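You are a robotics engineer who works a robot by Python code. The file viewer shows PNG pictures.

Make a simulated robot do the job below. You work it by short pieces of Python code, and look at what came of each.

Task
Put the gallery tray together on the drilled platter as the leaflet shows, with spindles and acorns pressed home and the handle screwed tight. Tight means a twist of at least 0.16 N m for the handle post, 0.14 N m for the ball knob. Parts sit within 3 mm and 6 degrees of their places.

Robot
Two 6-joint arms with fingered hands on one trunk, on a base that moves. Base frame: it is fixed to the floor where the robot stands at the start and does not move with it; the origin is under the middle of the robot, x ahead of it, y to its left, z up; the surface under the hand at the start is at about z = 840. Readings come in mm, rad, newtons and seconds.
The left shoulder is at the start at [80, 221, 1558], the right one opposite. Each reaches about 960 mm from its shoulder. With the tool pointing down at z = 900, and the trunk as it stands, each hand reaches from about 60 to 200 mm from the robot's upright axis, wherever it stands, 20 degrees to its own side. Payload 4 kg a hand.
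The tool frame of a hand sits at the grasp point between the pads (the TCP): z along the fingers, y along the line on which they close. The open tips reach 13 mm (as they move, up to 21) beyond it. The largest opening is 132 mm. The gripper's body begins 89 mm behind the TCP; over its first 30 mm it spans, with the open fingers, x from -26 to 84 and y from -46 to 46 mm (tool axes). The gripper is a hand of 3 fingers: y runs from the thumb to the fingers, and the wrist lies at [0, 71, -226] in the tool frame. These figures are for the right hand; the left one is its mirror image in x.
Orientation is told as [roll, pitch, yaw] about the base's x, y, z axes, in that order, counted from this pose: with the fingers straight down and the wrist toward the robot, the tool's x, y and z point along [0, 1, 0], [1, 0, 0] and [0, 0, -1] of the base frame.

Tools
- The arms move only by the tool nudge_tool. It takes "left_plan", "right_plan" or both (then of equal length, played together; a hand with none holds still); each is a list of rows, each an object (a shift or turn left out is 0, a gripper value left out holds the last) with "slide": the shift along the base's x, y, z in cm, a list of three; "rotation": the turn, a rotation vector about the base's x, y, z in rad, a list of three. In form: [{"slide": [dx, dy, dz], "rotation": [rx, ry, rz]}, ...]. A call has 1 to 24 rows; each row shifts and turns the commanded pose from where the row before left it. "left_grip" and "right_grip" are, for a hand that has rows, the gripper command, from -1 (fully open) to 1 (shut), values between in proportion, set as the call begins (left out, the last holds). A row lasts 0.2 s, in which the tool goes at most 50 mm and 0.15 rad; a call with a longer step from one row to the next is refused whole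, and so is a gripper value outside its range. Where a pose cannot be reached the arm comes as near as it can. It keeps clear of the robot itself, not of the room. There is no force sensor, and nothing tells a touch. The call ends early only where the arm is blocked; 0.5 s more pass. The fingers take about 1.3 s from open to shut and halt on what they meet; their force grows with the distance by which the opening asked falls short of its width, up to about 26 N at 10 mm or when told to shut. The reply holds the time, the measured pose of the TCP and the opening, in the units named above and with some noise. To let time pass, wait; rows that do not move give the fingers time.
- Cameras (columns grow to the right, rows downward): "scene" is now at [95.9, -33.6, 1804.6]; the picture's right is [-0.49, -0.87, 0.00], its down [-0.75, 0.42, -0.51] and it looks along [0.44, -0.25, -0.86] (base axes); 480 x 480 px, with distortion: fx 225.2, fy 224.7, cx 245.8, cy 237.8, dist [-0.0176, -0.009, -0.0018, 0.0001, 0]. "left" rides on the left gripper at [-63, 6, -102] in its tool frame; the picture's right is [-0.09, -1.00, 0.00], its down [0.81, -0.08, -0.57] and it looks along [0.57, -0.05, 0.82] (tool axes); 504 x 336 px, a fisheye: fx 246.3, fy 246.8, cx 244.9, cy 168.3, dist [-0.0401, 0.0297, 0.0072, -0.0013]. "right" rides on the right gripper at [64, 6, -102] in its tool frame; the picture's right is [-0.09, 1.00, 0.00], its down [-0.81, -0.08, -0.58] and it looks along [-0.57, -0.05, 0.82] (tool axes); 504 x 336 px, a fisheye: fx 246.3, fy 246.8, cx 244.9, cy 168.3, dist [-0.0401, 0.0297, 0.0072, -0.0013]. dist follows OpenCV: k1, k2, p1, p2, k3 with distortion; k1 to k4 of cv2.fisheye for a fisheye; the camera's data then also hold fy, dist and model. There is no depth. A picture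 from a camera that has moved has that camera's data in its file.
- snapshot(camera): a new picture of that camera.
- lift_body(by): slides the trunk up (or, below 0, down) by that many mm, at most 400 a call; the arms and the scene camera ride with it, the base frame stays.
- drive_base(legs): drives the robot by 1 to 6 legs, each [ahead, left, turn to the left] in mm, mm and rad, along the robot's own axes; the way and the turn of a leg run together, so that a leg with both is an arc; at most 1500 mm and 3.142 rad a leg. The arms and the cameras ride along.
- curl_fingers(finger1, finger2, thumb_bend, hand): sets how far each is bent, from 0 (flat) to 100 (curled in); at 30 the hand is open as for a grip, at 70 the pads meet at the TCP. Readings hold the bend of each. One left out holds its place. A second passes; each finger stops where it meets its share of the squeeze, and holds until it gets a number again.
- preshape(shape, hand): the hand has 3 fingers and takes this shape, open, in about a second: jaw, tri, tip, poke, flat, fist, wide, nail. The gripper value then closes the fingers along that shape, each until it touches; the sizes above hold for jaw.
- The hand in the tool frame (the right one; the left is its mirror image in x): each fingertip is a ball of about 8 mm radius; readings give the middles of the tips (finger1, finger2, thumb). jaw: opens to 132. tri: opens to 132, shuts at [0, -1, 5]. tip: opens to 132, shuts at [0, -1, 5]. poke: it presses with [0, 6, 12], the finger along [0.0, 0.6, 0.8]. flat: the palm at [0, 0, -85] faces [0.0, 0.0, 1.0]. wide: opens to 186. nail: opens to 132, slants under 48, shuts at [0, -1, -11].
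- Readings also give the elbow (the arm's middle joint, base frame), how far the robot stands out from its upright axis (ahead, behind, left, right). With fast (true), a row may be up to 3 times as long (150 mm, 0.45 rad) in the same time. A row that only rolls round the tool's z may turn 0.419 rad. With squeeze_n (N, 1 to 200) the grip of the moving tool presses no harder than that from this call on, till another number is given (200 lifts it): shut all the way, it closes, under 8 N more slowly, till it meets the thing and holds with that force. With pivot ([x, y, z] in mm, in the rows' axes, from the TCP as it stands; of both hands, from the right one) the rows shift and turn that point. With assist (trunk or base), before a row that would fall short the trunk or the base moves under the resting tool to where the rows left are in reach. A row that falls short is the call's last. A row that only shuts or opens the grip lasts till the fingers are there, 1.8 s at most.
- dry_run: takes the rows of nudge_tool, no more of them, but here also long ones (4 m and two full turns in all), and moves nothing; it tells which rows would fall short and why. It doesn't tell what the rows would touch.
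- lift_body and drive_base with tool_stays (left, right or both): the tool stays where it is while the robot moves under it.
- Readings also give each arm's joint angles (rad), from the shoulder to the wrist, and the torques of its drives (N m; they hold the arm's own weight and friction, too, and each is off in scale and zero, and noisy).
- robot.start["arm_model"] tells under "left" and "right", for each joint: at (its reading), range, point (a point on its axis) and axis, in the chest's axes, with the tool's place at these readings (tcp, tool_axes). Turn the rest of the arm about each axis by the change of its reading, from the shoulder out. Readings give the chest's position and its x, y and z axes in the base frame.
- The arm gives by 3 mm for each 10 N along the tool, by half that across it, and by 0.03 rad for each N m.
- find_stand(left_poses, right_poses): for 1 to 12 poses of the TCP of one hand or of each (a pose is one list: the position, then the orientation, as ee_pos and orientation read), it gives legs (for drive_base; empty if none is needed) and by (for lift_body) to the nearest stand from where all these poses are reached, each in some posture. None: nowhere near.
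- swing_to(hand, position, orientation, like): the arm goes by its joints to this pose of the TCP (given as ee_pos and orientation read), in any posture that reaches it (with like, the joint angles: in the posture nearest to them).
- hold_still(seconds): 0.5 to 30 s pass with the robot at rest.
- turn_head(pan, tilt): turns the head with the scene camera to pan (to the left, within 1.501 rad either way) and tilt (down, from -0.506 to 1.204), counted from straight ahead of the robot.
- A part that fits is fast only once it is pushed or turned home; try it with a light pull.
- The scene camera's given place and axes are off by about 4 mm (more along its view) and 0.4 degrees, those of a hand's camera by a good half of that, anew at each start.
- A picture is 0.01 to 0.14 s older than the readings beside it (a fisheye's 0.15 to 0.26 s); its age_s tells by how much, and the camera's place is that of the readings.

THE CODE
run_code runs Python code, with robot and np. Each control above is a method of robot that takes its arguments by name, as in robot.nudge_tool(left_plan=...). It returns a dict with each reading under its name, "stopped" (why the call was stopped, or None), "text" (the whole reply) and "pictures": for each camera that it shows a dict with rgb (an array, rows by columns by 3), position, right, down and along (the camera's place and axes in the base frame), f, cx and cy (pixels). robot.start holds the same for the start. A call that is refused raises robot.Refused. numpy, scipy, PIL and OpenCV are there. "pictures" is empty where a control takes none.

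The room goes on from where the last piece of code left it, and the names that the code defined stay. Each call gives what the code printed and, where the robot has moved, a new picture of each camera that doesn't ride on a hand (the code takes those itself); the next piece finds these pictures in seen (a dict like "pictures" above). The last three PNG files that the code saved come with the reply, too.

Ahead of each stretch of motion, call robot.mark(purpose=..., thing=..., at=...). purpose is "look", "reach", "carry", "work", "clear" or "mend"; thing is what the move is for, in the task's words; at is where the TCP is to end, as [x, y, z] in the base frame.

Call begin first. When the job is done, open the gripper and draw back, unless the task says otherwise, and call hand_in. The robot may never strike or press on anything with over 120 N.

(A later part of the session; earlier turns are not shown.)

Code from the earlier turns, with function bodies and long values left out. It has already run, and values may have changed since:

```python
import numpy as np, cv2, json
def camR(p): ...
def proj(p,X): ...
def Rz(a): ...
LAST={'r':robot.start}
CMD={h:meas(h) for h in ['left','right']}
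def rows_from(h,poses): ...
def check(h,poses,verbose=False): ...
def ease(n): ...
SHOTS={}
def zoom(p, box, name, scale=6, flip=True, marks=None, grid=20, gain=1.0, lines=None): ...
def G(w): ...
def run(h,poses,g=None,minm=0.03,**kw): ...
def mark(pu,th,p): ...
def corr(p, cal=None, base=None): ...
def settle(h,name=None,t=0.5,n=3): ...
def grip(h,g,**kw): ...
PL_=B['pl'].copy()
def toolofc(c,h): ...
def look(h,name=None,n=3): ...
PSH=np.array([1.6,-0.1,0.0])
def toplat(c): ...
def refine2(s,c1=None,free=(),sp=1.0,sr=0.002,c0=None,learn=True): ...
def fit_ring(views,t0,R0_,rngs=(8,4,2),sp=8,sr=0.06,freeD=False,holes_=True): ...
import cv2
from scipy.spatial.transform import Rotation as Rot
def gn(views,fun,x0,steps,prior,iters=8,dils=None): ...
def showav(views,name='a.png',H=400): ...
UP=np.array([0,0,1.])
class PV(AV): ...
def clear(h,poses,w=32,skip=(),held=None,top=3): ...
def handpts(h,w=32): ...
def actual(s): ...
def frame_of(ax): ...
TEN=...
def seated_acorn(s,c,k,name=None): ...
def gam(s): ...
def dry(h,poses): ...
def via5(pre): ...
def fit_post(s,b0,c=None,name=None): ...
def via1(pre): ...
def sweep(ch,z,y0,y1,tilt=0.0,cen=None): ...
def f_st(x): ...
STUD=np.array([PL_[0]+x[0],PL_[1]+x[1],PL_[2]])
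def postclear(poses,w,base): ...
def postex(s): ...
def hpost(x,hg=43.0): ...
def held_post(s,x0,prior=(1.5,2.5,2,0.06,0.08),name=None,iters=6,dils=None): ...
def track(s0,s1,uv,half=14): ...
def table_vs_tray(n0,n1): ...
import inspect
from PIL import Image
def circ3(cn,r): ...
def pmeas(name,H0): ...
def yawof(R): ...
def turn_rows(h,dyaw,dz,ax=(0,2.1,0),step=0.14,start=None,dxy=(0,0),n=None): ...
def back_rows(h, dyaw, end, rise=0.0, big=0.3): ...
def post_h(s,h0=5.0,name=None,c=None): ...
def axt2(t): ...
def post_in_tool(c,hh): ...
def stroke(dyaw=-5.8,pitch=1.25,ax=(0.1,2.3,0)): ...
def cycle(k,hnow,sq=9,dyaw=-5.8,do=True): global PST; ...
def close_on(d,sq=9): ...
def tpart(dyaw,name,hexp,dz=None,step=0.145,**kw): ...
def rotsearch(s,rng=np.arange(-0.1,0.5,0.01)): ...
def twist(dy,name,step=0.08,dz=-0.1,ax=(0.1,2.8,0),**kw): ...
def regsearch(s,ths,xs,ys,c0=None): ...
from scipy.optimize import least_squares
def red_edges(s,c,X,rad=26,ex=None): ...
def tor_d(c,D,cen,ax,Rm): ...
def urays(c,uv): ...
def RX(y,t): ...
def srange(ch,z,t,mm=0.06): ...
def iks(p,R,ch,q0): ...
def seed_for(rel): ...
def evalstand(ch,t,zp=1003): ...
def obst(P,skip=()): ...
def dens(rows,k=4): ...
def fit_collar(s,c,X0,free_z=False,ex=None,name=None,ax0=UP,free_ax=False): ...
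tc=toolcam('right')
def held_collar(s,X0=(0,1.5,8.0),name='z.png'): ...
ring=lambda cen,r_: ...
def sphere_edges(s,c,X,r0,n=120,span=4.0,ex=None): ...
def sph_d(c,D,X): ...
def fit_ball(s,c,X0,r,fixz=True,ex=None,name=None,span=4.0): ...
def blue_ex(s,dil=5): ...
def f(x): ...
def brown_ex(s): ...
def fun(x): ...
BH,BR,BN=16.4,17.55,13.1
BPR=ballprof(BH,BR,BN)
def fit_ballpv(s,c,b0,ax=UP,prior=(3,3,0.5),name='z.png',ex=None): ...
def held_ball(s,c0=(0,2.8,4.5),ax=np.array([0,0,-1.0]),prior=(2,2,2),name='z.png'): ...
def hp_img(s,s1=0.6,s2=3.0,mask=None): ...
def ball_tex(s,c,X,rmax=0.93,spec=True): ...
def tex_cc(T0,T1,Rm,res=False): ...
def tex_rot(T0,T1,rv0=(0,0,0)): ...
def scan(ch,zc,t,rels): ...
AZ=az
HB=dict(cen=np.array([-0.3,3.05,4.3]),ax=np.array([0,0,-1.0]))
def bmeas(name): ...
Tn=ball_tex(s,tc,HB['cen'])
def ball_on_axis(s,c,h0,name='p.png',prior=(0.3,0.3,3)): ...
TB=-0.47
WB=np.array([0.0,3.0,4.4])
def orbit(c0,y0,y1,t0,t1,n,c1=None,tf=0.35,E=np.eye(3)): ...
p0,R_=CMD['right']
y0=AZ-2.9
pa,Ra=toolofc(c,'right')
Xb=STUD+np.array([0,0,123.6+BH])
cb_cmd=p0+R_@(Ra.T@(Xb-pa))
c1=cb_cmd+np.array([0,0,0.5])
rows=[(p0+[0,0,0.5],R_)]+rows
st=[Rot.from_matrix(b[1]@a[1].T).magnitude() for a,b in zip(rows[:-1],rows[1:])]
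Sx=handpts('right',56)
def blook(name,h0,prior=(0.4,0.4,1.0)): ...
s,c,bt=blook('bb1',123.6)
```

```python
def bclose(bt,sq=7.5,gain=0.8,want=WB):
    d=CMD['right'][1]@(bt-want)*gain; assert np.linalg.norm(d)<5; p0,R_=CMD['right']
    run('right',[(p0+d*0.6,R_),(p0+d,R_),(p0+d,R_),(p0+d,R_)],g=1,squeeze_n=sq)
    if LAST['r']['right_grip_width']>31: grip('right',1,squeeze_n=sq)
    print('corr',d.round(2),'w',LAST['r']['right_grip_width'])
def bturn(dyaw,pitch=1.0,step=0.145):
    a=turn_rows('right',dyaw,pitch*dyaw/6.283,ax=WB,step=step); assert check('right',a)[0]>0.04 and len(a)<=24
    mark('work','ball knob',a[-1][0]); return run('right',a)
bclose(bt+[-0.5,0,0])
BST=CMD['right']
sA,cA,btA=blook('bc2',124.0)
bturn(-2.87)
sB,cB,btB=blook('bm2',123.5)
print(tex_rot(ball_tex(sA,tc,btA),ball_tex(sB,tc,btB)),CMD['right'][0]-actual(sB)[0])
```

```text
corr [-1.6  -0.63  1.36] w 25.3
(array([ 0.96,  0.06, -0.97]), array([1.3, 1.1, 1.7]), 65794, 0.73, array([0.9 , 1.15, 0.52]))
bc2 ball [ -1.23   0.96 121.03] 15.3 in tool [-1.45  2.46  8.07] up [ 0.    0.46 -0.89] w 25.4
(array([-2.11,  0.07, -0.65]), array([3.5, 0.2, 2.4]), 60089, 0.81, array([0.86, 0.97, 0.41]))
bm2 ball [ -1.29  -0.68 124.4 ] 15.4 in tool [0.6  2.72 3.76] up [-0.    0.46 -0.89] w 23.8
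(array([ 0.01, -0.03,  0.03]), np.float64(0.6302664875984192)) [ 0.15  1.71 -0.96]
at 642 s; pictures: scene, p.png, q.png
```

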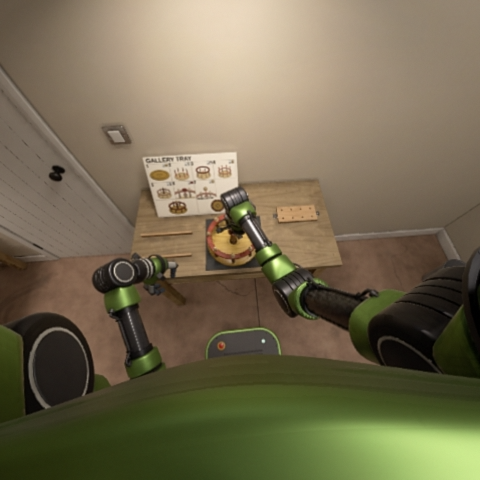

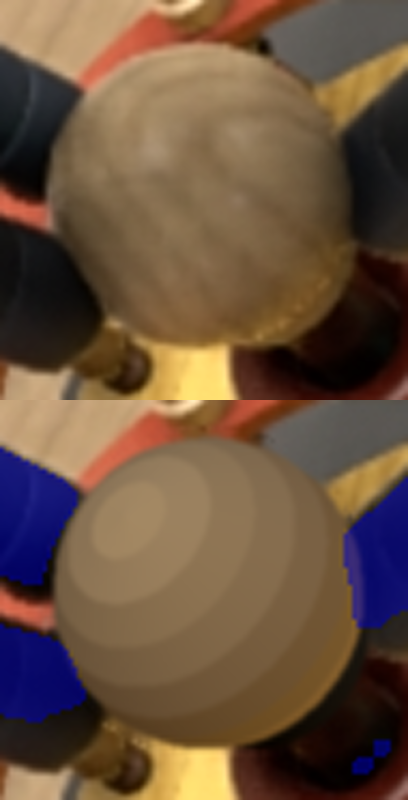

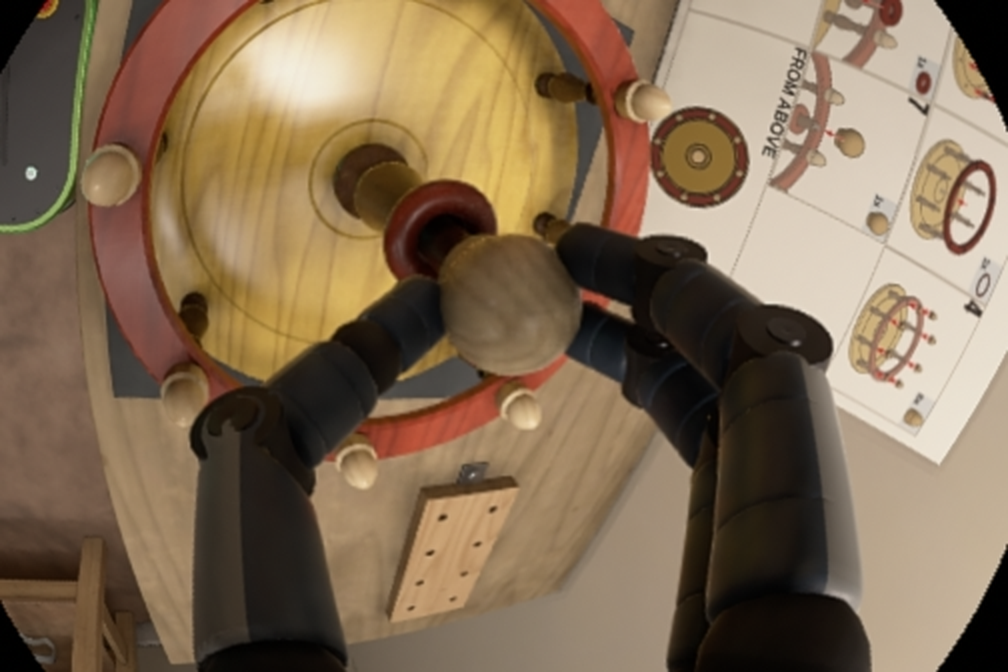

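```python
bturn(-2.87)
sC=settle('right','be2',0.5,4)
def ball_dir(s,X0=WB,up=None,name=None,depth=None):
    # outline fit of the sphere in the tool frame, skirt and fingers left out; the depth along the view is kept
    im=cv2.GaussianBlur(s.get('rgbf',s['rgb']).astype(np.float32),(0,0),0.4); lim=np.log(im+12)
    up=s['tR'].T@UP if up is None else up; X=np.array(X0,float); cp=tc['position']
    for span in (4.0,2.0,1.3):
        d=X-cp; L=np.linalg.norm(d); F=frame_of(d/L); a=np.linspace(0,2*np.pi,150,endpoint=False); rs=BR+np.arange(-span,span+.01,0.15)
        E=np.outer(np.cos(a),F[:,0])+np.outer(np.sin(a),F[:,1]); lat=E@up; pts=[];st=[]
        ex=blue_ex(s,3)
        for e,la in zip(E,lat):
            if la<-0.42: continue
            uv=np.array(proj(tc,X+np.outer(rs*L/np.sqrt(L*L-rs**2),e))).astype(np.float32); v=cv2.remap(im,uv[None,:,0],uv[None,:,1],cv2.INTER_CUBIC)[0]
            g=np.linalg.norm(np.gradient(v,axis=0),axis=1); i=int(np.argmax(g[1:-1]))+1
            if g[i]<g[i-1] or g[i]<g[i+1]: continue
            t=np.clip(0.5*(g[i-1]-g[i+1])/(g[i-1]-2*g[i]+g[i+1]-1e-9),-1,1); pts.append(uv[i]+(uv[i+1]-uv[i-1])/2*t); st.append(g[i])
        pts=np.array(pts,float); st=np.array(st); D=urays(tc,pts); w=np.minimum(st/np.median(st),1)
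        o=least_squares(lambda x:np.r_[(sph_d(tc,D,X+F[:,:2]@x[:2])-BR-x[2])*w,x[2]*1.0],[0,0,0],loss='cauchy',f_scale=0.2 if span<3 else 0.6); X=X+F[:,:2]@o.x[:2]
    if name:
        uv=np.array(proj(tc,X[None])).ravel(); d=X-cp; F=frame_of(d/np.linalg.norm(d))
        zoom(s,(uv[0]-48,uv[1]-60,uv[0]+48,uv[1]+44),name,scale=6,marks=pts,grid=0,gain=1.5)
    return X,round(float(o.x[2]),2),round(float(np.median(np.abs(o.fun))),2)
def ball_geo(s,c=None,name=None):
    c=c or refine2(s,learn=False); X,dr,rm=ball_dir(s,name=name); pa,Ra=toolofc(c,'right'); o=c['position']; d=pa+Ra@X-o; d/=np.linalg.norm(d)
    t=(STUD[:2]-o[:2])@d[:2]/(d[:2]@d[:2]); Q=o+d*t
    s['c']=c; s['bt']=Ra.T@(Q-pa); s['h']=Q[2]-STUD[2]-BH
    return dict(h=round(float(s['h']),2),side=round(float(np.cross(d[:2]/np.linalg.norm(d[:2]),(Q-STUD)[:2])),2),bt=s['bt'].round(2),dr=dr,rm=rm,X=X.round(2))
for n in ('blow','bon','bon2','bt1','bb1','bc2','bm2','be2'): print(n,ball_geo(SHOTS[n],name='z.png'))
print(sC['c']['info'],tex_rot(ball_tex(sA,tc,sA['bt']),ball_tex(sC,tc,sC['bt'])),CMD['right'][0]-actual(sC)[0])
```

```text
blow {'h': 130.38, 'side': -0.15, 'bt': array([-0.13,  2.85,  4.77]), 'dr': -0.12, 'rm': 0.12, 'X': array([0.07, 2.86, 4.44])}
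bon {'h': 124.43, 'side': 0.34, 'bt': array([0.04, 2.94, 4.13]), 'dr': -0.13, 'rm': 0.11, 'X': array([-0.1 ,  2.93,  4.34])}
bon2 {'h': 124.56, 'side': 0.08, 'bt': array([-0.28,  2.73,  2.58]), 'dr': -0.02, 'rm': 0.14, 'X': array([-1.03,  2.7 ,  3.75])}
bt1 {'h': 123.56, 'side': 0.05, 'bt': array([-0.93,  3.34,  2.9 ]), 'dr': 0.07, 'rm': 0.14, 'X': array([-1.35,  3.33,  3.57])}
bb1 {'h': 124.29, 'side': 0.02, 'bt': array([-0.06,  5.71,  4.1 ]), 'dr': -0.09, 'rm': 0.13, 'X': array([-0.21,  5.71,  4.33])}
bc2 {'h': 124.01, 'side': -0.01, 'bt': array([-0.25,  2.94,  4.95]), 'dr': -0.16, 'rm': 0.13, 'X': array([0.07, 2.95, 4.44])}
bm2 {'h': 124.35, 'side': -0.29, 'bt': array([0.43, 3.79, 4.36]), 'dr': -0.21, 'rm': 0.12, 'X': array([0.29, 3.79, 4.6 ])}
be2 {'h': 123.7, 'side': 0.35, 'bt': array([-0.09,  2.18,  5.15]), 'dr': -0.31, 'rm': 0.11, 'X': array([0.28, 2.19, 4.55])}
(array([ 1.19,  0.55, -1.49]), array([ 0.9, -0.9,  1.5]), 62614, 0.71, array([0.89, 1.32, 0.58])) (array([-0.  ,  0.02, -0.01]), np.float64(0.6910979151725769)) [ 2.47  1.18 -2.54]
at 648 s; pictures: scene, z.png
```

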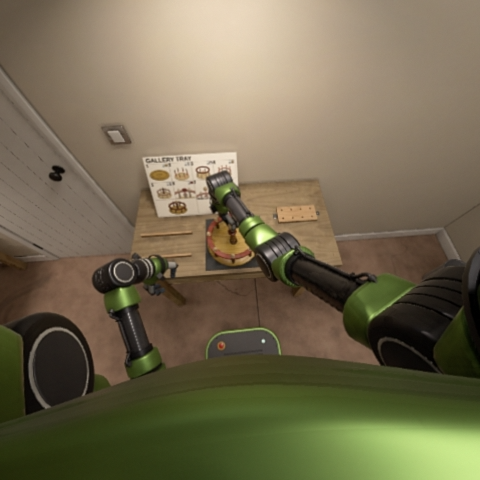

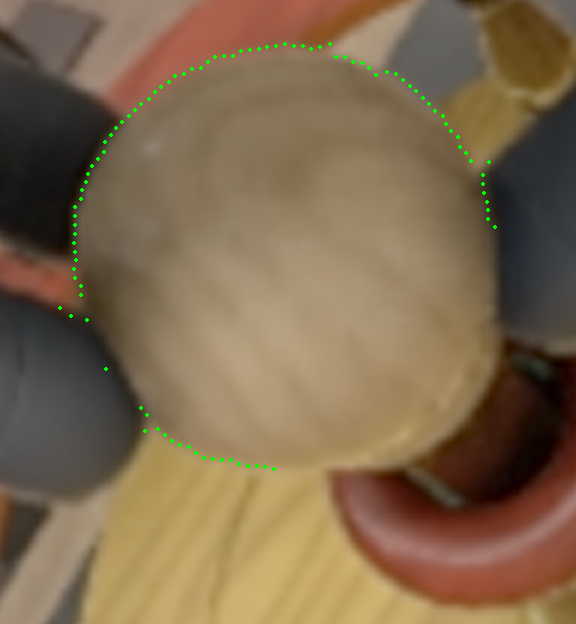

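```python
def blook(name):
    s=settle('right',name,0.5,4); g=ball_geo(s); print(name,g,s['c']['info'][:2],s['c']['info'][3],'w',s['w'])
    Image.fromarray(s['rgb'].astype(np.uint8)).resize((1008,672),Image.LANCZOS).save('q.png')
    return s
def breturn(dyaw=5.74,g=60):
    p0,R_=CMD['right']
    rows=[(p0,R_)]+turn_rows('right',dyaw,0.0,ax=WB,n=int(min(23,max(6,np.ceil(dyaw/0.28)+3))))
    assert check('right',rows)[0]>0.04
    mark('reach','ball knob',rows[-1][0]); return run('right',rows,g=G(g),squeeze_n=200,fast=True)
def slip(s0,s1):
    T0=ball_tex(s0,tc,s0['bt']); T1=ball_tex(s1,tc,s1['bt']); up=s1['tR'].T@UP
    a=np.arange(-1.6,1.6,0.04); cc=np.array([tex_cc(T0,T1,Rot.from_rotvec(up*t).as_matrix()) for t in a]); i=int(cc.argmax())
    rv,c_=tex_rot(T0,T1,up*a[i]); return round(float(rv@up),3),round(float(c_),2),(rv-up*(rv@up)).round(2)
breturn()
s=blook('bb2')
bclose(s['bt'])
sA=look('right','bc3',4); print(ball_geo(sA))
bturn(-2.87); bturn(-2.87)
sC=blook('be3'); print('slip',slip(sA,sC))
```

```text
bb2 {'h': 123.48, 'side': 0.03, 'bt': array([-1.52,  2.53,  5.73]), 'dr': -0.43, 'rm': 0.15, 'X': array([-0.49,  2.57,  4.09])} (array([ 1.21, -0.3 , -0.93]), array([0.6, 0.5, 2.2])) 0.7 w 60.1
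corr [-0.34  1.18 -1.12] w 25.5
{'h': 123.09, 'side': 0.14, 'bt': array([0.3 , 3.09, 3.45]), 'dr': 0.14, 'rm': 0.12, 'X': array([-0.22,  3.07,  4.27])}
be3 {'h': 123.06, 'side': 0.79, 'bt': array([0.04, 3.71, 3.41]), 'dr': -0.18, 'rm': 0.12, 'X': array([-0.43,  3.7 ,  4.15])} (array([ 3.11,  2.49, -1.22]), array([ 6.4, -3.4, 23. ])) 0.7 w 25.8
slip (0.01, 0.66, array([-0.  ,  0.01,  0.  ]))
at 667 s; pictures: scene, q.png
```

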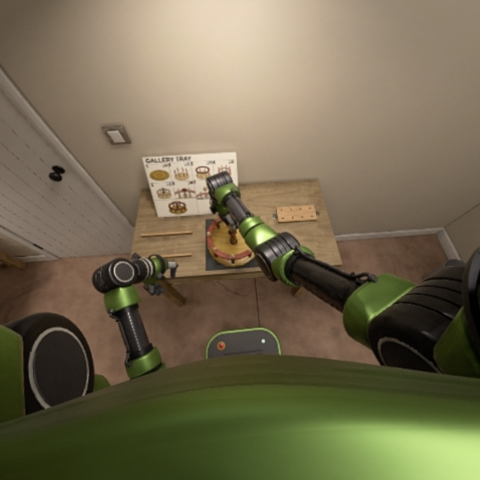

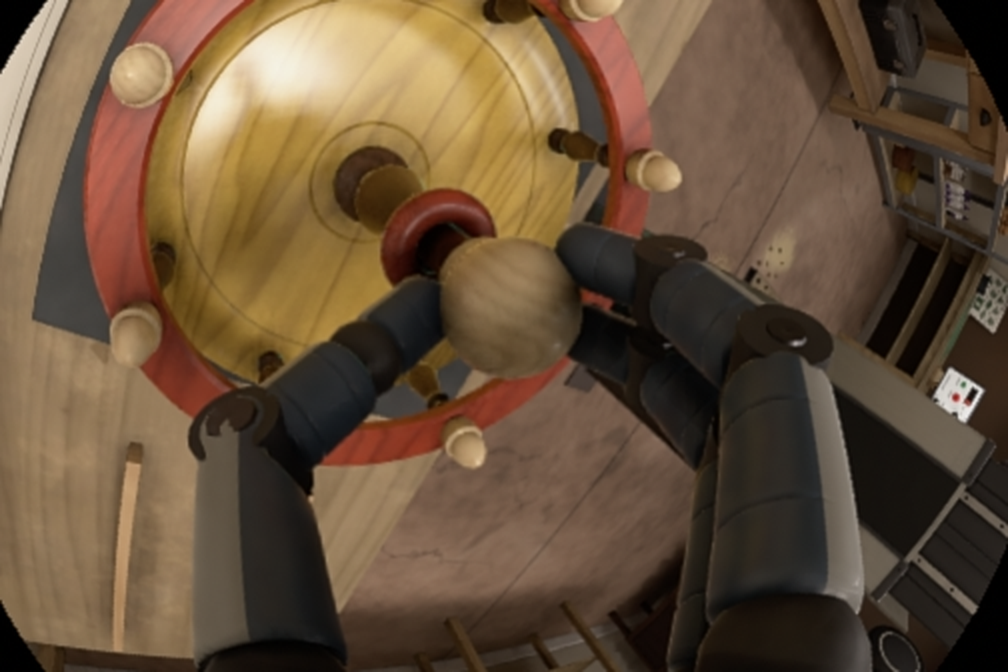

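```python
def learn_psh(s,g=0.8):
    c=s['c']; c0=toplat(corr(s)); cen=np.r_[PL_[:2],0]; M=camR(c)@camR(c0).T; dth=Rot.from_matrix(M).as_rotvec()[2]
    X0=np.r_[PL_[:2],PL_[2]]; Xw=c0['position']+M.T@(X0-c['position'])   # where the platter's centre lies in the old frame
    PSH[2]+=g*dth; PSH[:2]+=g*(X0-Xw)[:2]; print('PSH',PSH.round(3))
learn_psh(sC)
breturn()
s=blook('bb3'); learn_psh(s,0.5)
bclose(s['bt'])
sA=look('right','bc4',4); print(ball_geo(sA))
bturn(-2.87); sB=look('right','bm4',3); bturn(-2.87)
print(ball_geo(sB),sB['c']['info'][:2])
sC=blook('be4'); print('slip',slip(sA,sB),slip(sA,sC))
```

```text
PSH [ 9.51 -1.73  0.07]
bb3 {'h': 122.23, 'side': -0.0, 'bt': array([1.16, 5.11, 6.37]), 'dr': -0.27, 'rm': 0.2, 'X': array([1.68, 5.11, 5.49])} (array([ 0.73,  0.04, -0.67]), array([1.6, 2.4, 7.7])) 0.68 w 59.9
PSH [ 9.4  -1.76  0.07]
corr [-2.04 -1.27 -0.64] w 30.8
{'h': 122.32, 'side': 0.43, 'bt': array([0.3 , 3.6 , 4.71]), 'dr': -0.09, 'rm': 0.11, 'X': array([0.35, 3.6 , 4.63])}
{'h': 122.17, 'side': -0.03, 'bt': array([-0.01,  3.5 ,  4.59]), 'dr': -0.16, 'rm': 0.09, 'X': array([0.08, 3.51, 4.46])} (array([-2.43, -1.66, -0.06]), array([ 0.8,  0.4, 17.3]))
be4 {'h': 122.02, 'side': 0.07, 'bt': array([0.31, 3.17, 4.66]), 'dr': -0.28, 'rm': 0.11, 'X': array([0.33, 3.17, 4.61])} (array([ 1.49,  0.62, -0.73]), array([ 1.8, -0.9,  1.8])) 0.7 w 27.6
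slip (0.028, 0.61, array([-0.01, -0.  , -0.  ])) (0.027, 0.63, array([-0.01, -0.02, -0.01]))
at 686 s; pictures: scene, q.png
```

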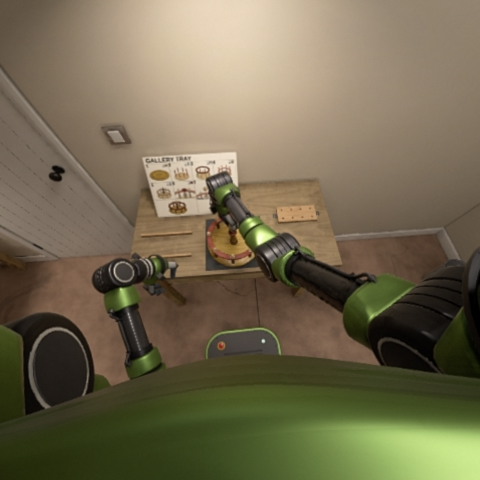

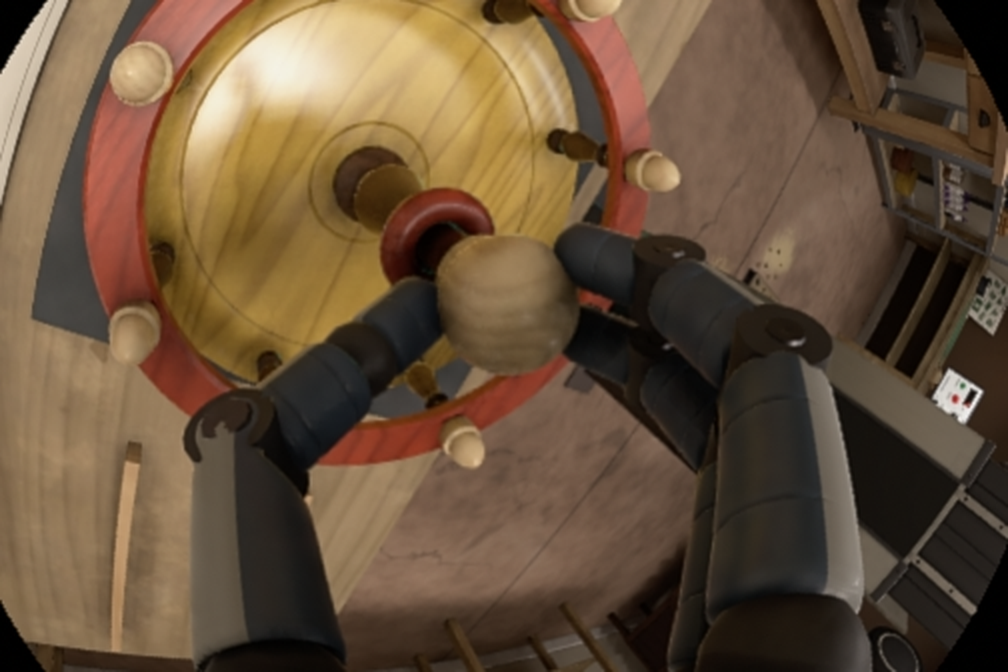

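```python
learn_psh(sC,0.5)
breturn()
s=blook('bb4'); learn_psh(s,0.4)
bclose(s['bt'])
sA=look('right','bc5',4); print(ball_geo(sA))
bturn(-2.87); sB=look('right','bm5',3)
print(ball_geo(sB),sB['c']['info'][:2]); sl_=slip(sA,sB); print(sl_)
if abs(sl_[0])<0.15 and sl_[1]>0.4 and sB['c']['info'][3]>0.55:
    bturn(-2.87); sC=blook('be5'); print('slip',slip(sA,sC))
```

```text
PSH [10.24 -1.31  0.07]
bb4 {'h': 121.43, 'side': -0.21, 'bt': array([1.12, 3.87, 6.16]), 'dr': -0.24, 'rm': 0.15, 'X': array([1.58, 3.88, 5.4 ])} (array([ 0.62, -0.58, -0.59]), array([-0.2,  1.2,  3.1])) 0.71 w 58.9
PSH [10.31 -1.64  0.07]
corr [-1.1  -1.09 -0.94] w 26.2
{'h': 121.17, 'side': 0.06, 'bt': array([0.08, 2.19, 4.62]), 'dr': -0.1, 'rm': 0.16, 'X': array([0.17, 2.19, 4.49])}
{'h': 121.52, 'side': -0.04, 'bt': array([0.16, 3.43, 4.2 ]), 'dr': -0.1, 'rm': 0.11, 'X': array([0.02, 3.43, 4.42])} (array([-2.73, -0.87, -1.39]), array([ 2.4, -0.4,  9.7]))
(0.011, 0.61, array([-0.01,  0.01,  0.01]))
be5 {'h': 120.87, 'side': 0.35, 'bt': array([0.11, 2.94, 4.56]), 'dr': -0.25, 'rm': 0.15, 'X': array([0.15, 2.94, 4.49])} (array([ 0.26,  1.86, -1.52]), array([3.3, 1.1, 2.5])) 0.71 w 25.1
slip (0.03, 0.67, array([-0.01, -0.01, -0.01]))
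at 705 s; pictures: scene, q.png
```

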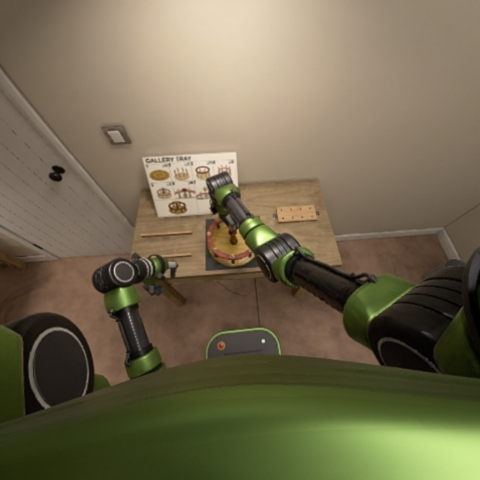

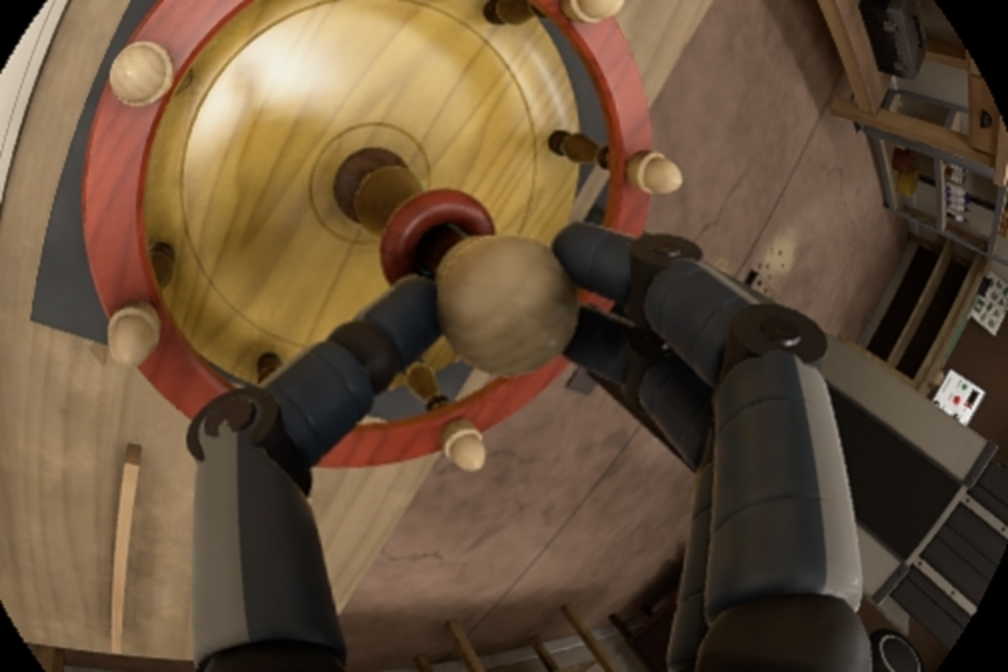

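```python
learn_psh(sC,0.4)
breturn()
s=blook('bb5'); learn_psh(s,0.4)
bclose(s['bt'])
sA=look('right','bc6',4); print(ball_geo(sA))
done=0
for k,dy in enumerate((1.4,1.45,1.45,1.44)):
    bturn(-dy); done+=dy; sB=look('right','bm6_%d'%k,4); g=ball_geo(sB); sl_=slip(sA,sB); print(round(done,2),g,sB['c']['info'][:2],sB['c']['info'][3],'slip',sl_)
    if abs(sl_[0])>0.12 or sl_[1]<0.35 or sB['c']['info'][3]<0.55: break
ims=[zoom(q_,(205,100,305,200),None,scale=5,grid=0,gain=1.3) for q_ in (sA,sB)]
o=Image.new('RGB',(1000,500))
for i,im in enumerate(ims): o.paste(im,(500*i,0))
o.save('p.png')
```

```text
PSH [10.3  -0.66  0.07]
bb5 {'h': 120.49, 'side': -0.06, 'bt': array([0.89, 3.32, 5.4 ]), 'dr': -0.21, 'rm': 0.14, 'X': array([1.08, 3.32, 5.08])} (array([ 0.93, -0.57, -0.98]), array([0.2, 1.2, 3.1])) 0.7 w 59.7
PSH [10.5  -0.94  0.08]
corr [-0.47 -0.79 -0.59] w 25.2
{'h': 120.15, 'side': 0.18, 'bt': array([0.51, 3.26, 4.85]), 'dr': -0.1, 'rm': 0.16, 'X': array([0.57, 3.27, 4.76])}
1.4 {'h': 121.9, 'side': -0.12, 'bt': array([-2.65,  4.12,  2.86]), 'dr': -0.45, 'rm': 0.09, 'X': array([-2.61,  4.12,  2.8 ])} (array([-1.57, -1.83, -0.86]), array([-5.,  1., 15.])) 0.69 slip (-0.025, 0.51, array([-0.07,  0.03,  0.01]))
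2.85 {'h': 121.16, 'side': 0.25, 'bt': array([-0.15,  4.38,  5.35]), 'dr': -0.32, 'rm': 0.09, 'X': array([0.3 , 4.38, 4.62])} (array([-4.05, -1.78, -1.37]), array([ 0.6,  2.8, 25.3])) 0.8 slip (0.029, 0.37, array([-0.06,  0.08,  0.04]))
4.3 {'h': 121.17, 'side': 0.05, 'bt': array([2.11, 3.88, 4.59]), 'dr': -0.19, 'rm': 0.12, 'X': array([1.62, 3.87, 5.42])} (array([-4.43,  1.9 , -1.22]), array([ 2.8,  1.5, 30.8])) 0.76 slip (0.109, 0.48, array([0.03, 0.03, 0.02]))
5.74 {'h': 120.2, 'side': 1.08, 'bt': array([1.42, 2.54, 4.6 ]), 'dr': -0.08, 'rm': 0.16, 'X': array([1.12, 2.53, 5.09])} (array([-0.92,  1.15, -1.3 ]), array([ 6.1,  1. , 32.1])) 0.69 slip (0.026, 0.44, array([0.  , 0.06, 0.03]))
at 726 s; pictures: scene, q.png, p.png
```

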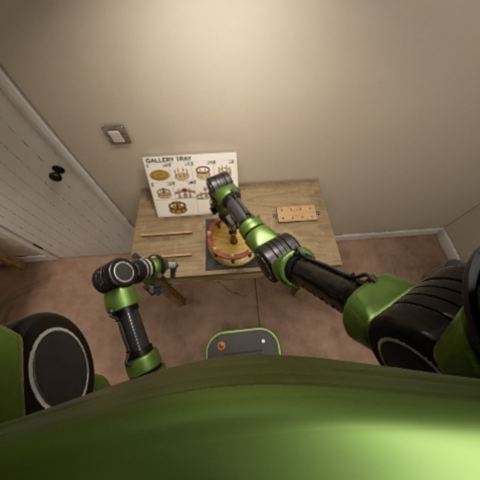

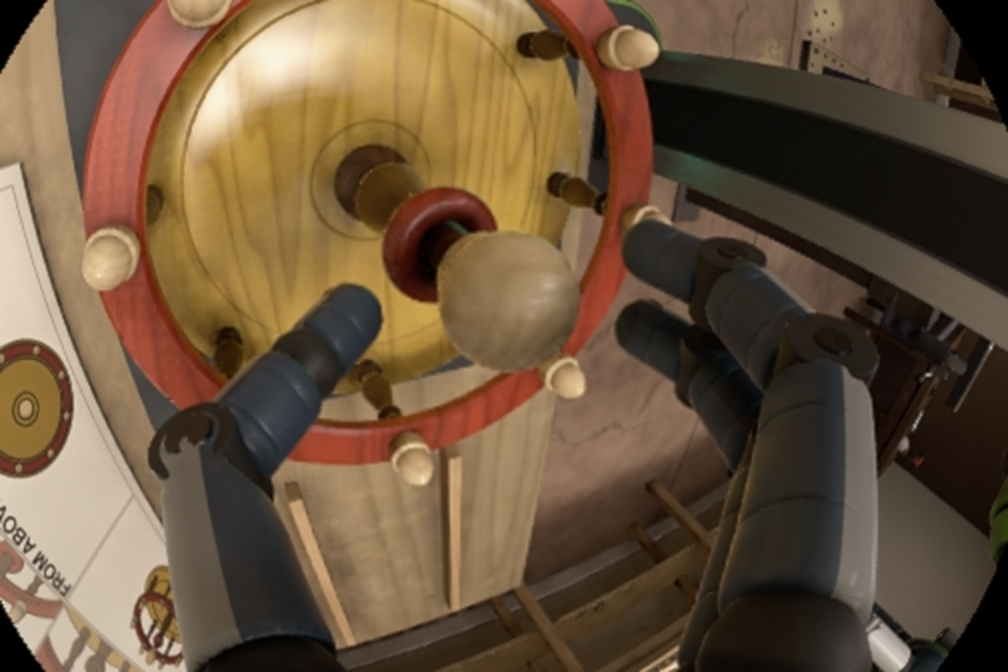

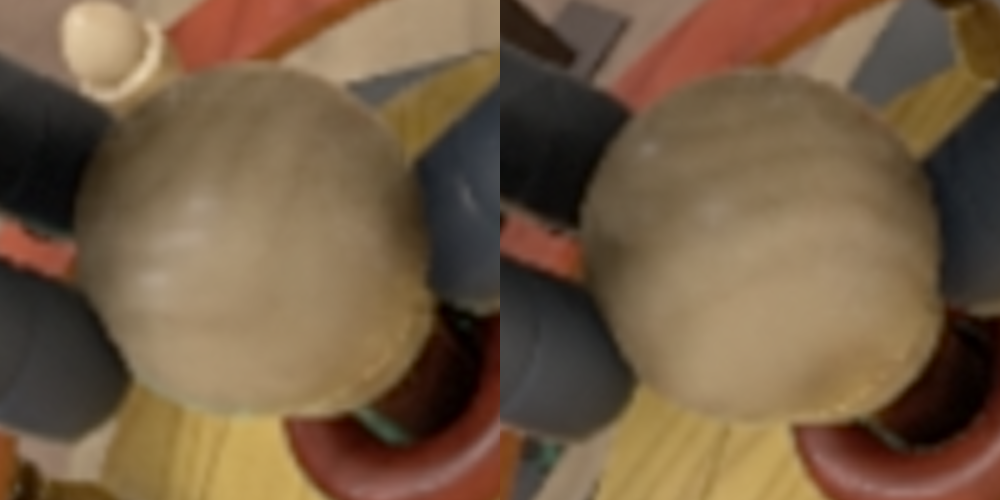

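```python
def btex(s):
    T=ball_tex(s,tc,s['bt'],rmax=0.86); up=s['tR'].T@UP; k=T['N']@up>-0.35; T['N']=T['N'][k]; T['val']=np.clip(T['val'][k],-0.04,0.04); T['h']=np.clip(T['h'],-0.04,0.04); return T
def ball_turn(s0,s1,show=False):
    # turn of the ball about the post's axis, in the platter's frame (negative = clockwise)
    T0,T1=btex(s0),btex(s1); R0_=toolofc(s0['c'],'right')[1]; R1_=toolofc(s1['c'],'right')[1]
    a=np.arange(-np.pi,np.pi,0.02); cc=np.array([tex_cc(T0,T1,R1_.T@Rz(t)@R0_) for t in a]); i=int(cc.argmax())
    far=np.abs((a-a[i]+np.pi)%(2*np.pi)-np.pi)>0.35
    return round(float(a[i]),2),round(float(cc[i]),2),'next',round(float(a[far][cc[far].argmax()]),2),round(float(cc[far].max()),2)
for a_,b_ in (('bc4','be4'),('bc5','be5'),('be5','bb5'),('bb5','bc6'),('bc6','bm6_0'),('bm6_0','bm6_1'),('bm6_1','bm6_2'),('bm6_2','bm6_3'),('bc6','bm6_3'),('be5','bm6_3')):
    print(a_,b_,ball_turn(SHOTS[a_],SHOTS[b_]))
```

```text
bc4 be4 (0.56, 0.69, 'next', 0.92, 0.16)
bc5 be5 (0.56, 0.7, 'next', 0.92, 0.15)
be5 bb5 (0.02, 0.52, 'next', -0.46, 0.24)
bb5 bc6 (-0.0, 0.81, 'next', 0.44, 0.28)
bc6 bm6_0 (-1.42, 0.37, 'next', -0.28, 0.3)
bm6_0 bm6_1 (-0.08, 0.46, 'next', -1.52, 0.27)
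bm6_1 bm6_2 (-0.06, 0.46, 'next', -1.44, 0.37)
bm6_2 bm6_3 (2.3, 0.45, 'next', -0.04, 0.41)
bc6 bm6_3 (-0.28, 0.43, 'next', 0.58, 0.28)
be5 bm6_3 (-0.3, 0.56, 'next', 0.06, 0.45)
at 726 s; pictures: none, as the robot has not moved
```

```python
s=SHOTS['bm6_3']; learn_psh(s,0.9)
p0,R_=CMD['right']
rows=[(p0,R_)]+turn_rows('right',1.0,0.0,ax=WB,step=0.148)
mark('reach','ball knob',rows[-1][0]); run('right',rows,g=G(48),squeeze_n=200)
s6=blook('bb6'); learn_psh(s6,0.6)
print(ball_turn(SHOTS['be5'],s6),ball_turn(SHOTS['bm6_3'],s6))
bclose(s6['bt'],sq=18,want=np.array([0,3.4,4.0]))
sA=look('right','bc7',4); print(ball_geo(sA),sA['c']['info'],sA['tips'].round(1).tolist())
a=turn_rows('right',-0.35,-2.5,ax=WB,step=0.07); mark('work','ball knob',a[-1][0]); run('right',a)
sB=settle('right','bt7',0.5,4)
best,c0=regsearch(sB,np.arange(-0.02,0.37,0.015),np.arange(-6,6.1,2),np.arange(-6,6.1,2)); print(best)
print(ball_geo(sB,refine2(sB,learn=False,c0=c0)),sB['c']['info'],sB['w'],sB['tq'])
print('ball turn',ball_turn(sA,sB),'hand turn in platter',yawof(toolofc(sB['c'],'right')[1])-yawof(toolofc(sA['c'],'right')[1]))
ims=[zoom(q_,(205,100,305,200),None,scale=5,grid=0,gain=1.3) for q_ in (sA,sB)]
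o=Image.new('RGB',(1000,500))
for i,im in enumerate(ims): o.paste(im,(500*i,0))
o.save('p.png')
```

```text
PSH [ 9.13 -0.86  0.1 ]
bb6 {'h': 120.46, 'side': 0.25, 'bt': array([2.53, 4.94, 4.99]), 'dr': -0.02, 'rm': 0.08, 'X': array([2.09, 4.94, 5.74])} (array([ 1.27,  1.2 , -0.  ]), array([ -0.5,   0.2, -13.6])) 0.73 w 48.5
PSH [9.38 0.2  0.1 ]
(-0.28, 0.44, 'next', -2.76, 0.38) (0.04, 0.44, 'next', 0.98, 0.42)
corr [ 2.2  -1.18 -0.14] w 25.5
{'h': 120.55, 'side': 0.04, 'bt': array([0.55, 2.94, 4.5 ]), 'dr': -0.16, 'rm': 0.11, 'X': array([0.44, 2.94, 4.67])} (array([-0.57,  0.85,  0.44]), array([-0.6, -0. , -6.6]), 61894, 0.73, array([0.93, 0.87, 0.48])) [[12.2, 22.3, 5.4], [-11.5, 21.3, 5.3], [-0.2, -20.2, 4.6]]
(np.float32(0.573605), np.float64(-0.005000000000000001), np.float64(0.0), np.float64(0.0))
{'h': 120.57, 'side': -0.03, 'bt': array([-0.83,  3.05,  2.56]), 'dr': -0.01, 'rm': 0.09, 'X': array([-1.44,  3.03,  3.5 ])} (array([ 0.82,  0.17, -0.2 ]), array([-2.1, -0.4,  0.3]), 62705, 0.72, array([0.92, 1.  , 0.52])) 25.9 [-1.69 17.23  6.37  0.77  0.27  0.42]
ball turn (-0.16, 0.71, 'next', -2.92, 0.45) hand turn in platter -0.33458685263011745
at 734 s; pictures: scene, q.png, p.png
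```

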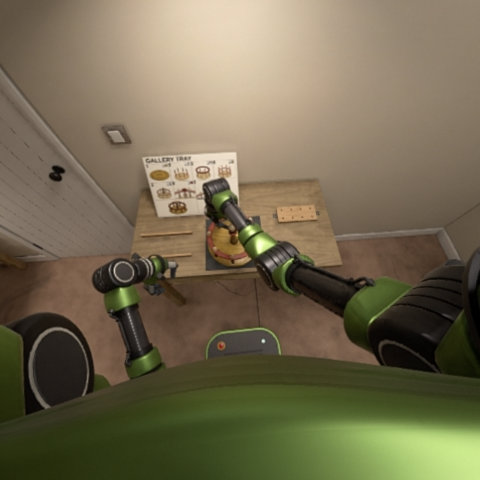

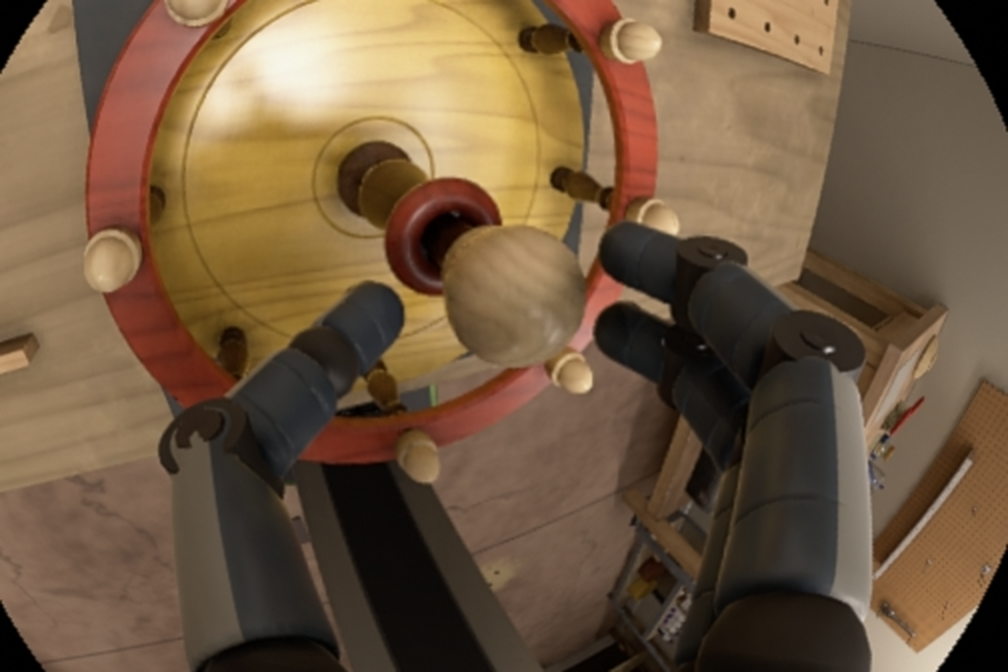

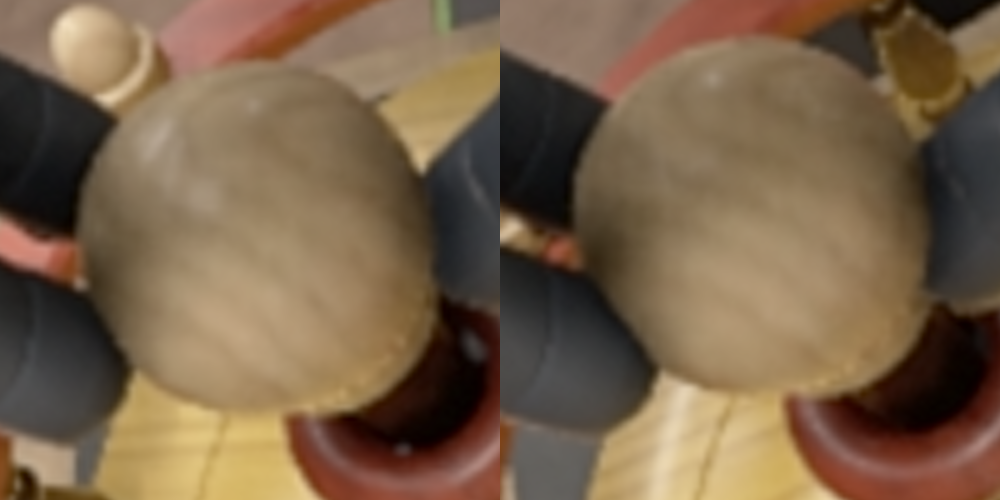

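```python
for n in ('bc2','bm2','be2','bc3','be3','bc4','bm4','be4','bc5','bm5','be5','bc6','bm6_0','bm6_1','bm6_2','bm6_3','bb6','bc7','bt7'): print(n,SHOTS[n]['tq'])
T_=[]
for i in range(12):
    r=robot.snapshot(camera='right'); k=[k for k in r if 'torq' in k and 'right' in k]
    if k: T_.append(r[k[0]])
print(np.array(T_).round(2) if T_ else list(r.keys()))
```

```text
bc2 [-0.08 20.8   7.13 -0.06  0.37 -0.11]
bm2 [ 0.81 12.53  4.83 -0.56 -0.8   0.19]
be2 [ 0.56 21.39  7.99 -0.21 -0.12 -0.03]
bc3 [ 0.38 19.97  6.8  -0.13  0.2  -0.03]
be3 [-2.28 22.77  7.84  0.6   1.26  0.23]
bc4 [-0.79 19.72  7.01 -0.13  0.18  0.  ]
bm4 [-1.73 12.12  6.14  0.47 -1.04 -0.16]
be4 [-1.95 22.22  9.27  0.35  0.56  0.16]
bc5 [-0.47 19.69  5.93 -0.11  0.19  0.04]
bm5 [ 0.33 12.36  6.32 -0.15 -1.61  0.01]
be5 [-1.86 21.48  7.56  0.45  0.71  0.26]
bc6 [ 0.29 20.45  7.05 -0.26  0.26  0.  ]
bm6_0 [ 1.32 19.61  8.25 -0.93  1.14  0.67]
bm6_1 [ 0.54 13.98  6.16 -0.45 -0.55  0.33]
bm6_2 [-2.2  16.52  5.9   0.65 -0.41  0.34]
bm6_3 [ 0.22 20.06  7.42 -0.56  0.29 -0.12]
bb6 [-0.31 19.2   6.64  0.04  0.06  0.01]
bc7 [-1.71 18.4   7.12 -0.05  0.13  0.07]
bt7 [-1.69 17.23  6.37  0.77  0.27  0.42]
['stopped', 'text', 'taken', 'pictures']
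at 734 s; pictures: none, as the robot has not moved
```

```python
a=turn_rows('right',-0.35,0.0,ax=WB,step=0.07); mark('work','ball knob',a[-1][0]); run('right',a,g=1,squeeze_n=23)
sD=settle('right','bt8',0.5,4)
best,c0=regsearch(sD,np.arange(-0.02,0.37,0.015),np.arange(-8,8.1,2),np.arange(-8,8.1,2)); print(best)
print(ball_geo(sD,refine2(sD,learn=False,c0=c0)),sD['c']['info'],sD['w'],sD['tq'],sD['tips'].round(1).tolist())
print('ball turn',ball_turn(sB,sD),ball_turn(sA,sD),'hand turn in platter',yawof(toolofc(sD['c'],'right')[1])-yawof(toolofc(sB['c'],'right')[1]))
Image.fromarray(sD['rgb'].astype(np.uint8)).resize((1008,672),Image.LANCZOS).save('q.png')
print(CMD['right'][0]-actual(sD)[0],CMD['right'][0]-actual(s6)[0])
```

```text
(np.float32(0.6951094), np.float64(0.009999999999999998), np.float64(2.0), np.float64(2.0))
{'h': 120.76, 'side': 0.04, 'bt': array([-5.03,  3.41,  2.33]), 'dr': -0.38, 'rm': 0.14, 'X': array([-4.5 ,  3.42,  1.56])} (array([ 0.26, -0.29, -0.59]), array([0.7, 2.3, 2.8]), 62158, 0.72, array([0.87, 1.22, 0.54])) 25.8 [-3.14 16.93  5.47  1.72 -0.02  0.99] [[11.7, 16.4, 2.4], [-12.2, 23.0, 5.2], [-0.3, -18.2, 3.1]]
ball turn (-0.02, 0.56, 'next', -2.92, 0.46) (-0.16, 0.44, 'next', 3.06, 0.42) hand turn in platter -0.3294880694979141
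[ 0.58  3.99 -5.91] [ 7.76 -1.63 -6.48]
at 736 s; pictures: scene, q.png
```

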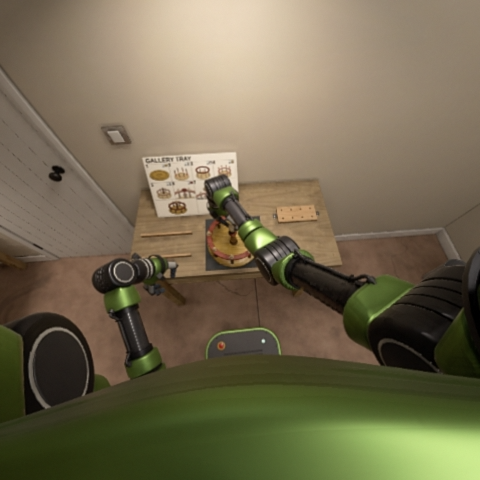

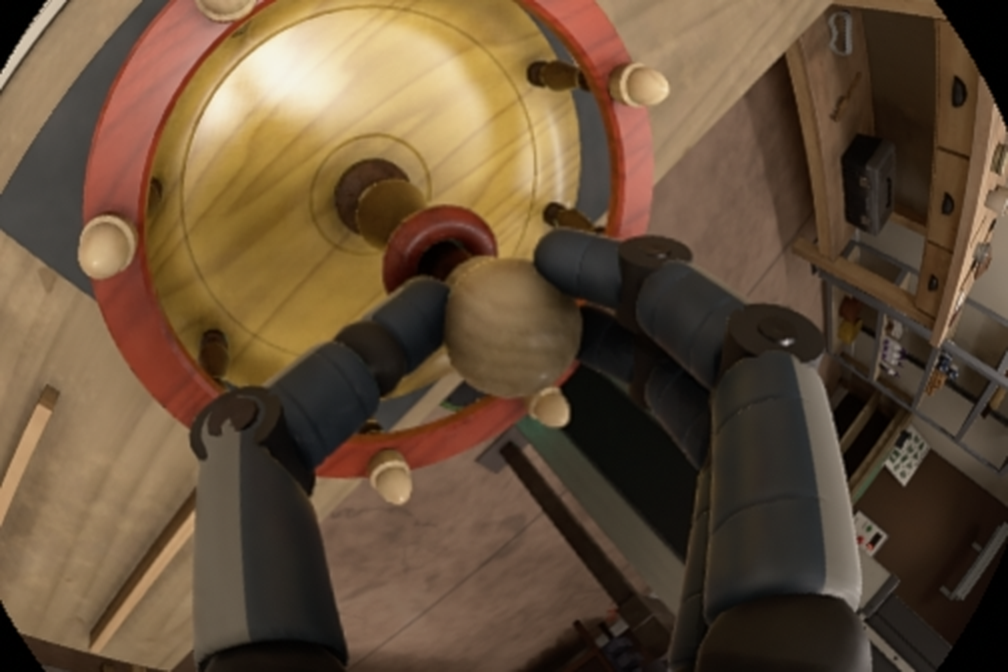

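```python
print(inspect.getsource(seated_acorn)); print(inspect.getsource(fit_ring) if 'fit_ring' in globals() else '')
print(np.round(np.array([TEN[k] for k in range(8)]),1))
```

```text
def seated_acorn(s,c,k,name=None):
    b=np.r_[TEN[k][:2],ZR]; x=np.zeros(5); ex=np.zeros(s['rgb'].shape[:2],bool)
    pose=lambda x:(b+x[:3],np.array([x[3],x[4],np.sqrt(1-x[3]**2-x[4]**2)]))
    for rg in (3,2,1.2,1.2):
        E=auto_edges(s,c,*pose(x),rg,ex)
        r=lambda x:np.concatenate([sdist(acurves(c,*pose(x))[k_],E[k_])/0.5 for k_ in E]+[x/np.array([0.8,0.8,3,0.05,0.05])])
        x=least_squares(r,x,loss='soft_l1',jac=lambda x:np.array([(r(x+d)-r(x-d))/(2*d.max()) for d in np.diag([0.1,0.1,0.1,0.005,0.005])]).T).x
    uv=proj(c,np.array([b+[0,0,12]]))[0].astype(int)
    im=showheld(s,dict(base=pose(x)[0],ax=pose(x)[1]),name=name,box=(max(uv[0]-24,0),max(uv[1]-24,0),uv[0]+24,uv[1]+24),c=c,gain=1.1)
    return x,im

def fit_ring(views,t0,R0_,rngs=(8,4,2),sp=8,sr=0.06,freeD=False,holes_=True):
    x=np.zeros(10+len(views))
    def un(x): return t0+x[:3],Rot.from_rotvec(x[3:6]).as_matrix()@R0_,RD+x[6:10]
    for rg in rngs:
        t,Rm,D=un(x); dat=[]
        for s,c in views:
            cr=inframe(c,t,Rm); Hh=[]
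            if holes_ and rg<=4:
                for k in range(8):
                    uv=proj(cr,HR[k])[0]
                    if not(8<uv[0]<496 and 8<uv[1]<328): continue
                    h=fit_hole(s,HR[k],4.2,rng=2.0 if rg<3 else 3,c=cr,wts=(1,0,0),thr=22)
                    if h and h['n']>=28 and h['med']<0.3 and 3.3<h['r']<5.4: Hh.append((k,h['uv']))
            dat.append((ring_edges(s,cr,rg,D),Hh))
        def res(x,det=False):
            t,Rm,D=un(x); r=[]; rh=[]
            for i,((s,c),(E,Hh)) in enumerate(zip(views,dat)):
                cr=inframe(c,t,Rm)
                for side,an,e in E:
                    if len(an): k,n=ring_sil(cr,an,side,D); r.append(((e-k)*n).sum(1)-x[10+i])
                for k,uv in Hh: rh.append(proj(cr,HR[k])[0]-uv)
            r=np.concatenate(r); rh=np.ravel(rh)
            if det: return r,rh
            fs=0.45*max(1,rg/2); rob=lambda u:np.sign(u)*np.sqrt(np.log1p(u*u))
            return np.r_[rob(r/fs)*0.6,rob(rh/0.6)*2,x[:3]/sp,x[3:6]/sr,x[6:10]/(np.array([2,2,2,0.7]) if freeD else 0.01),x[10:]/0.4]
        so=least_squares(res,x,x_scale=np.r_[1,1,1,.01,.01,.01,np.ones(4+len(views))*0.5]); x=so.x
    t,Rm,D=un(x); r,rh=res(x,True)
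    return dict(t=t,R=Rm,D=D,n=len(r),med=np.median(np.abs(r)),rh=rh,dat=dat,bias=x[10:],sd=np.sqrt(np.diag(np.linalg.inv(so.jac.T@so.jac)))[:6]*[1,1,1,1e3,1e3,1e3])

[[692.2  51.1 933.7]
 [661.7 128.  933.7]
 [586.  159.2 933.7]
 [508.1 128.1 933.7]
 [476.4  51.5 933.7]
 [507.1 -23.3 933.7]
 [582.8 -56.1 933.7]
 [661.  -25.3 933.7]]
at 736 s; pictures: none, as the robot has not moved
```

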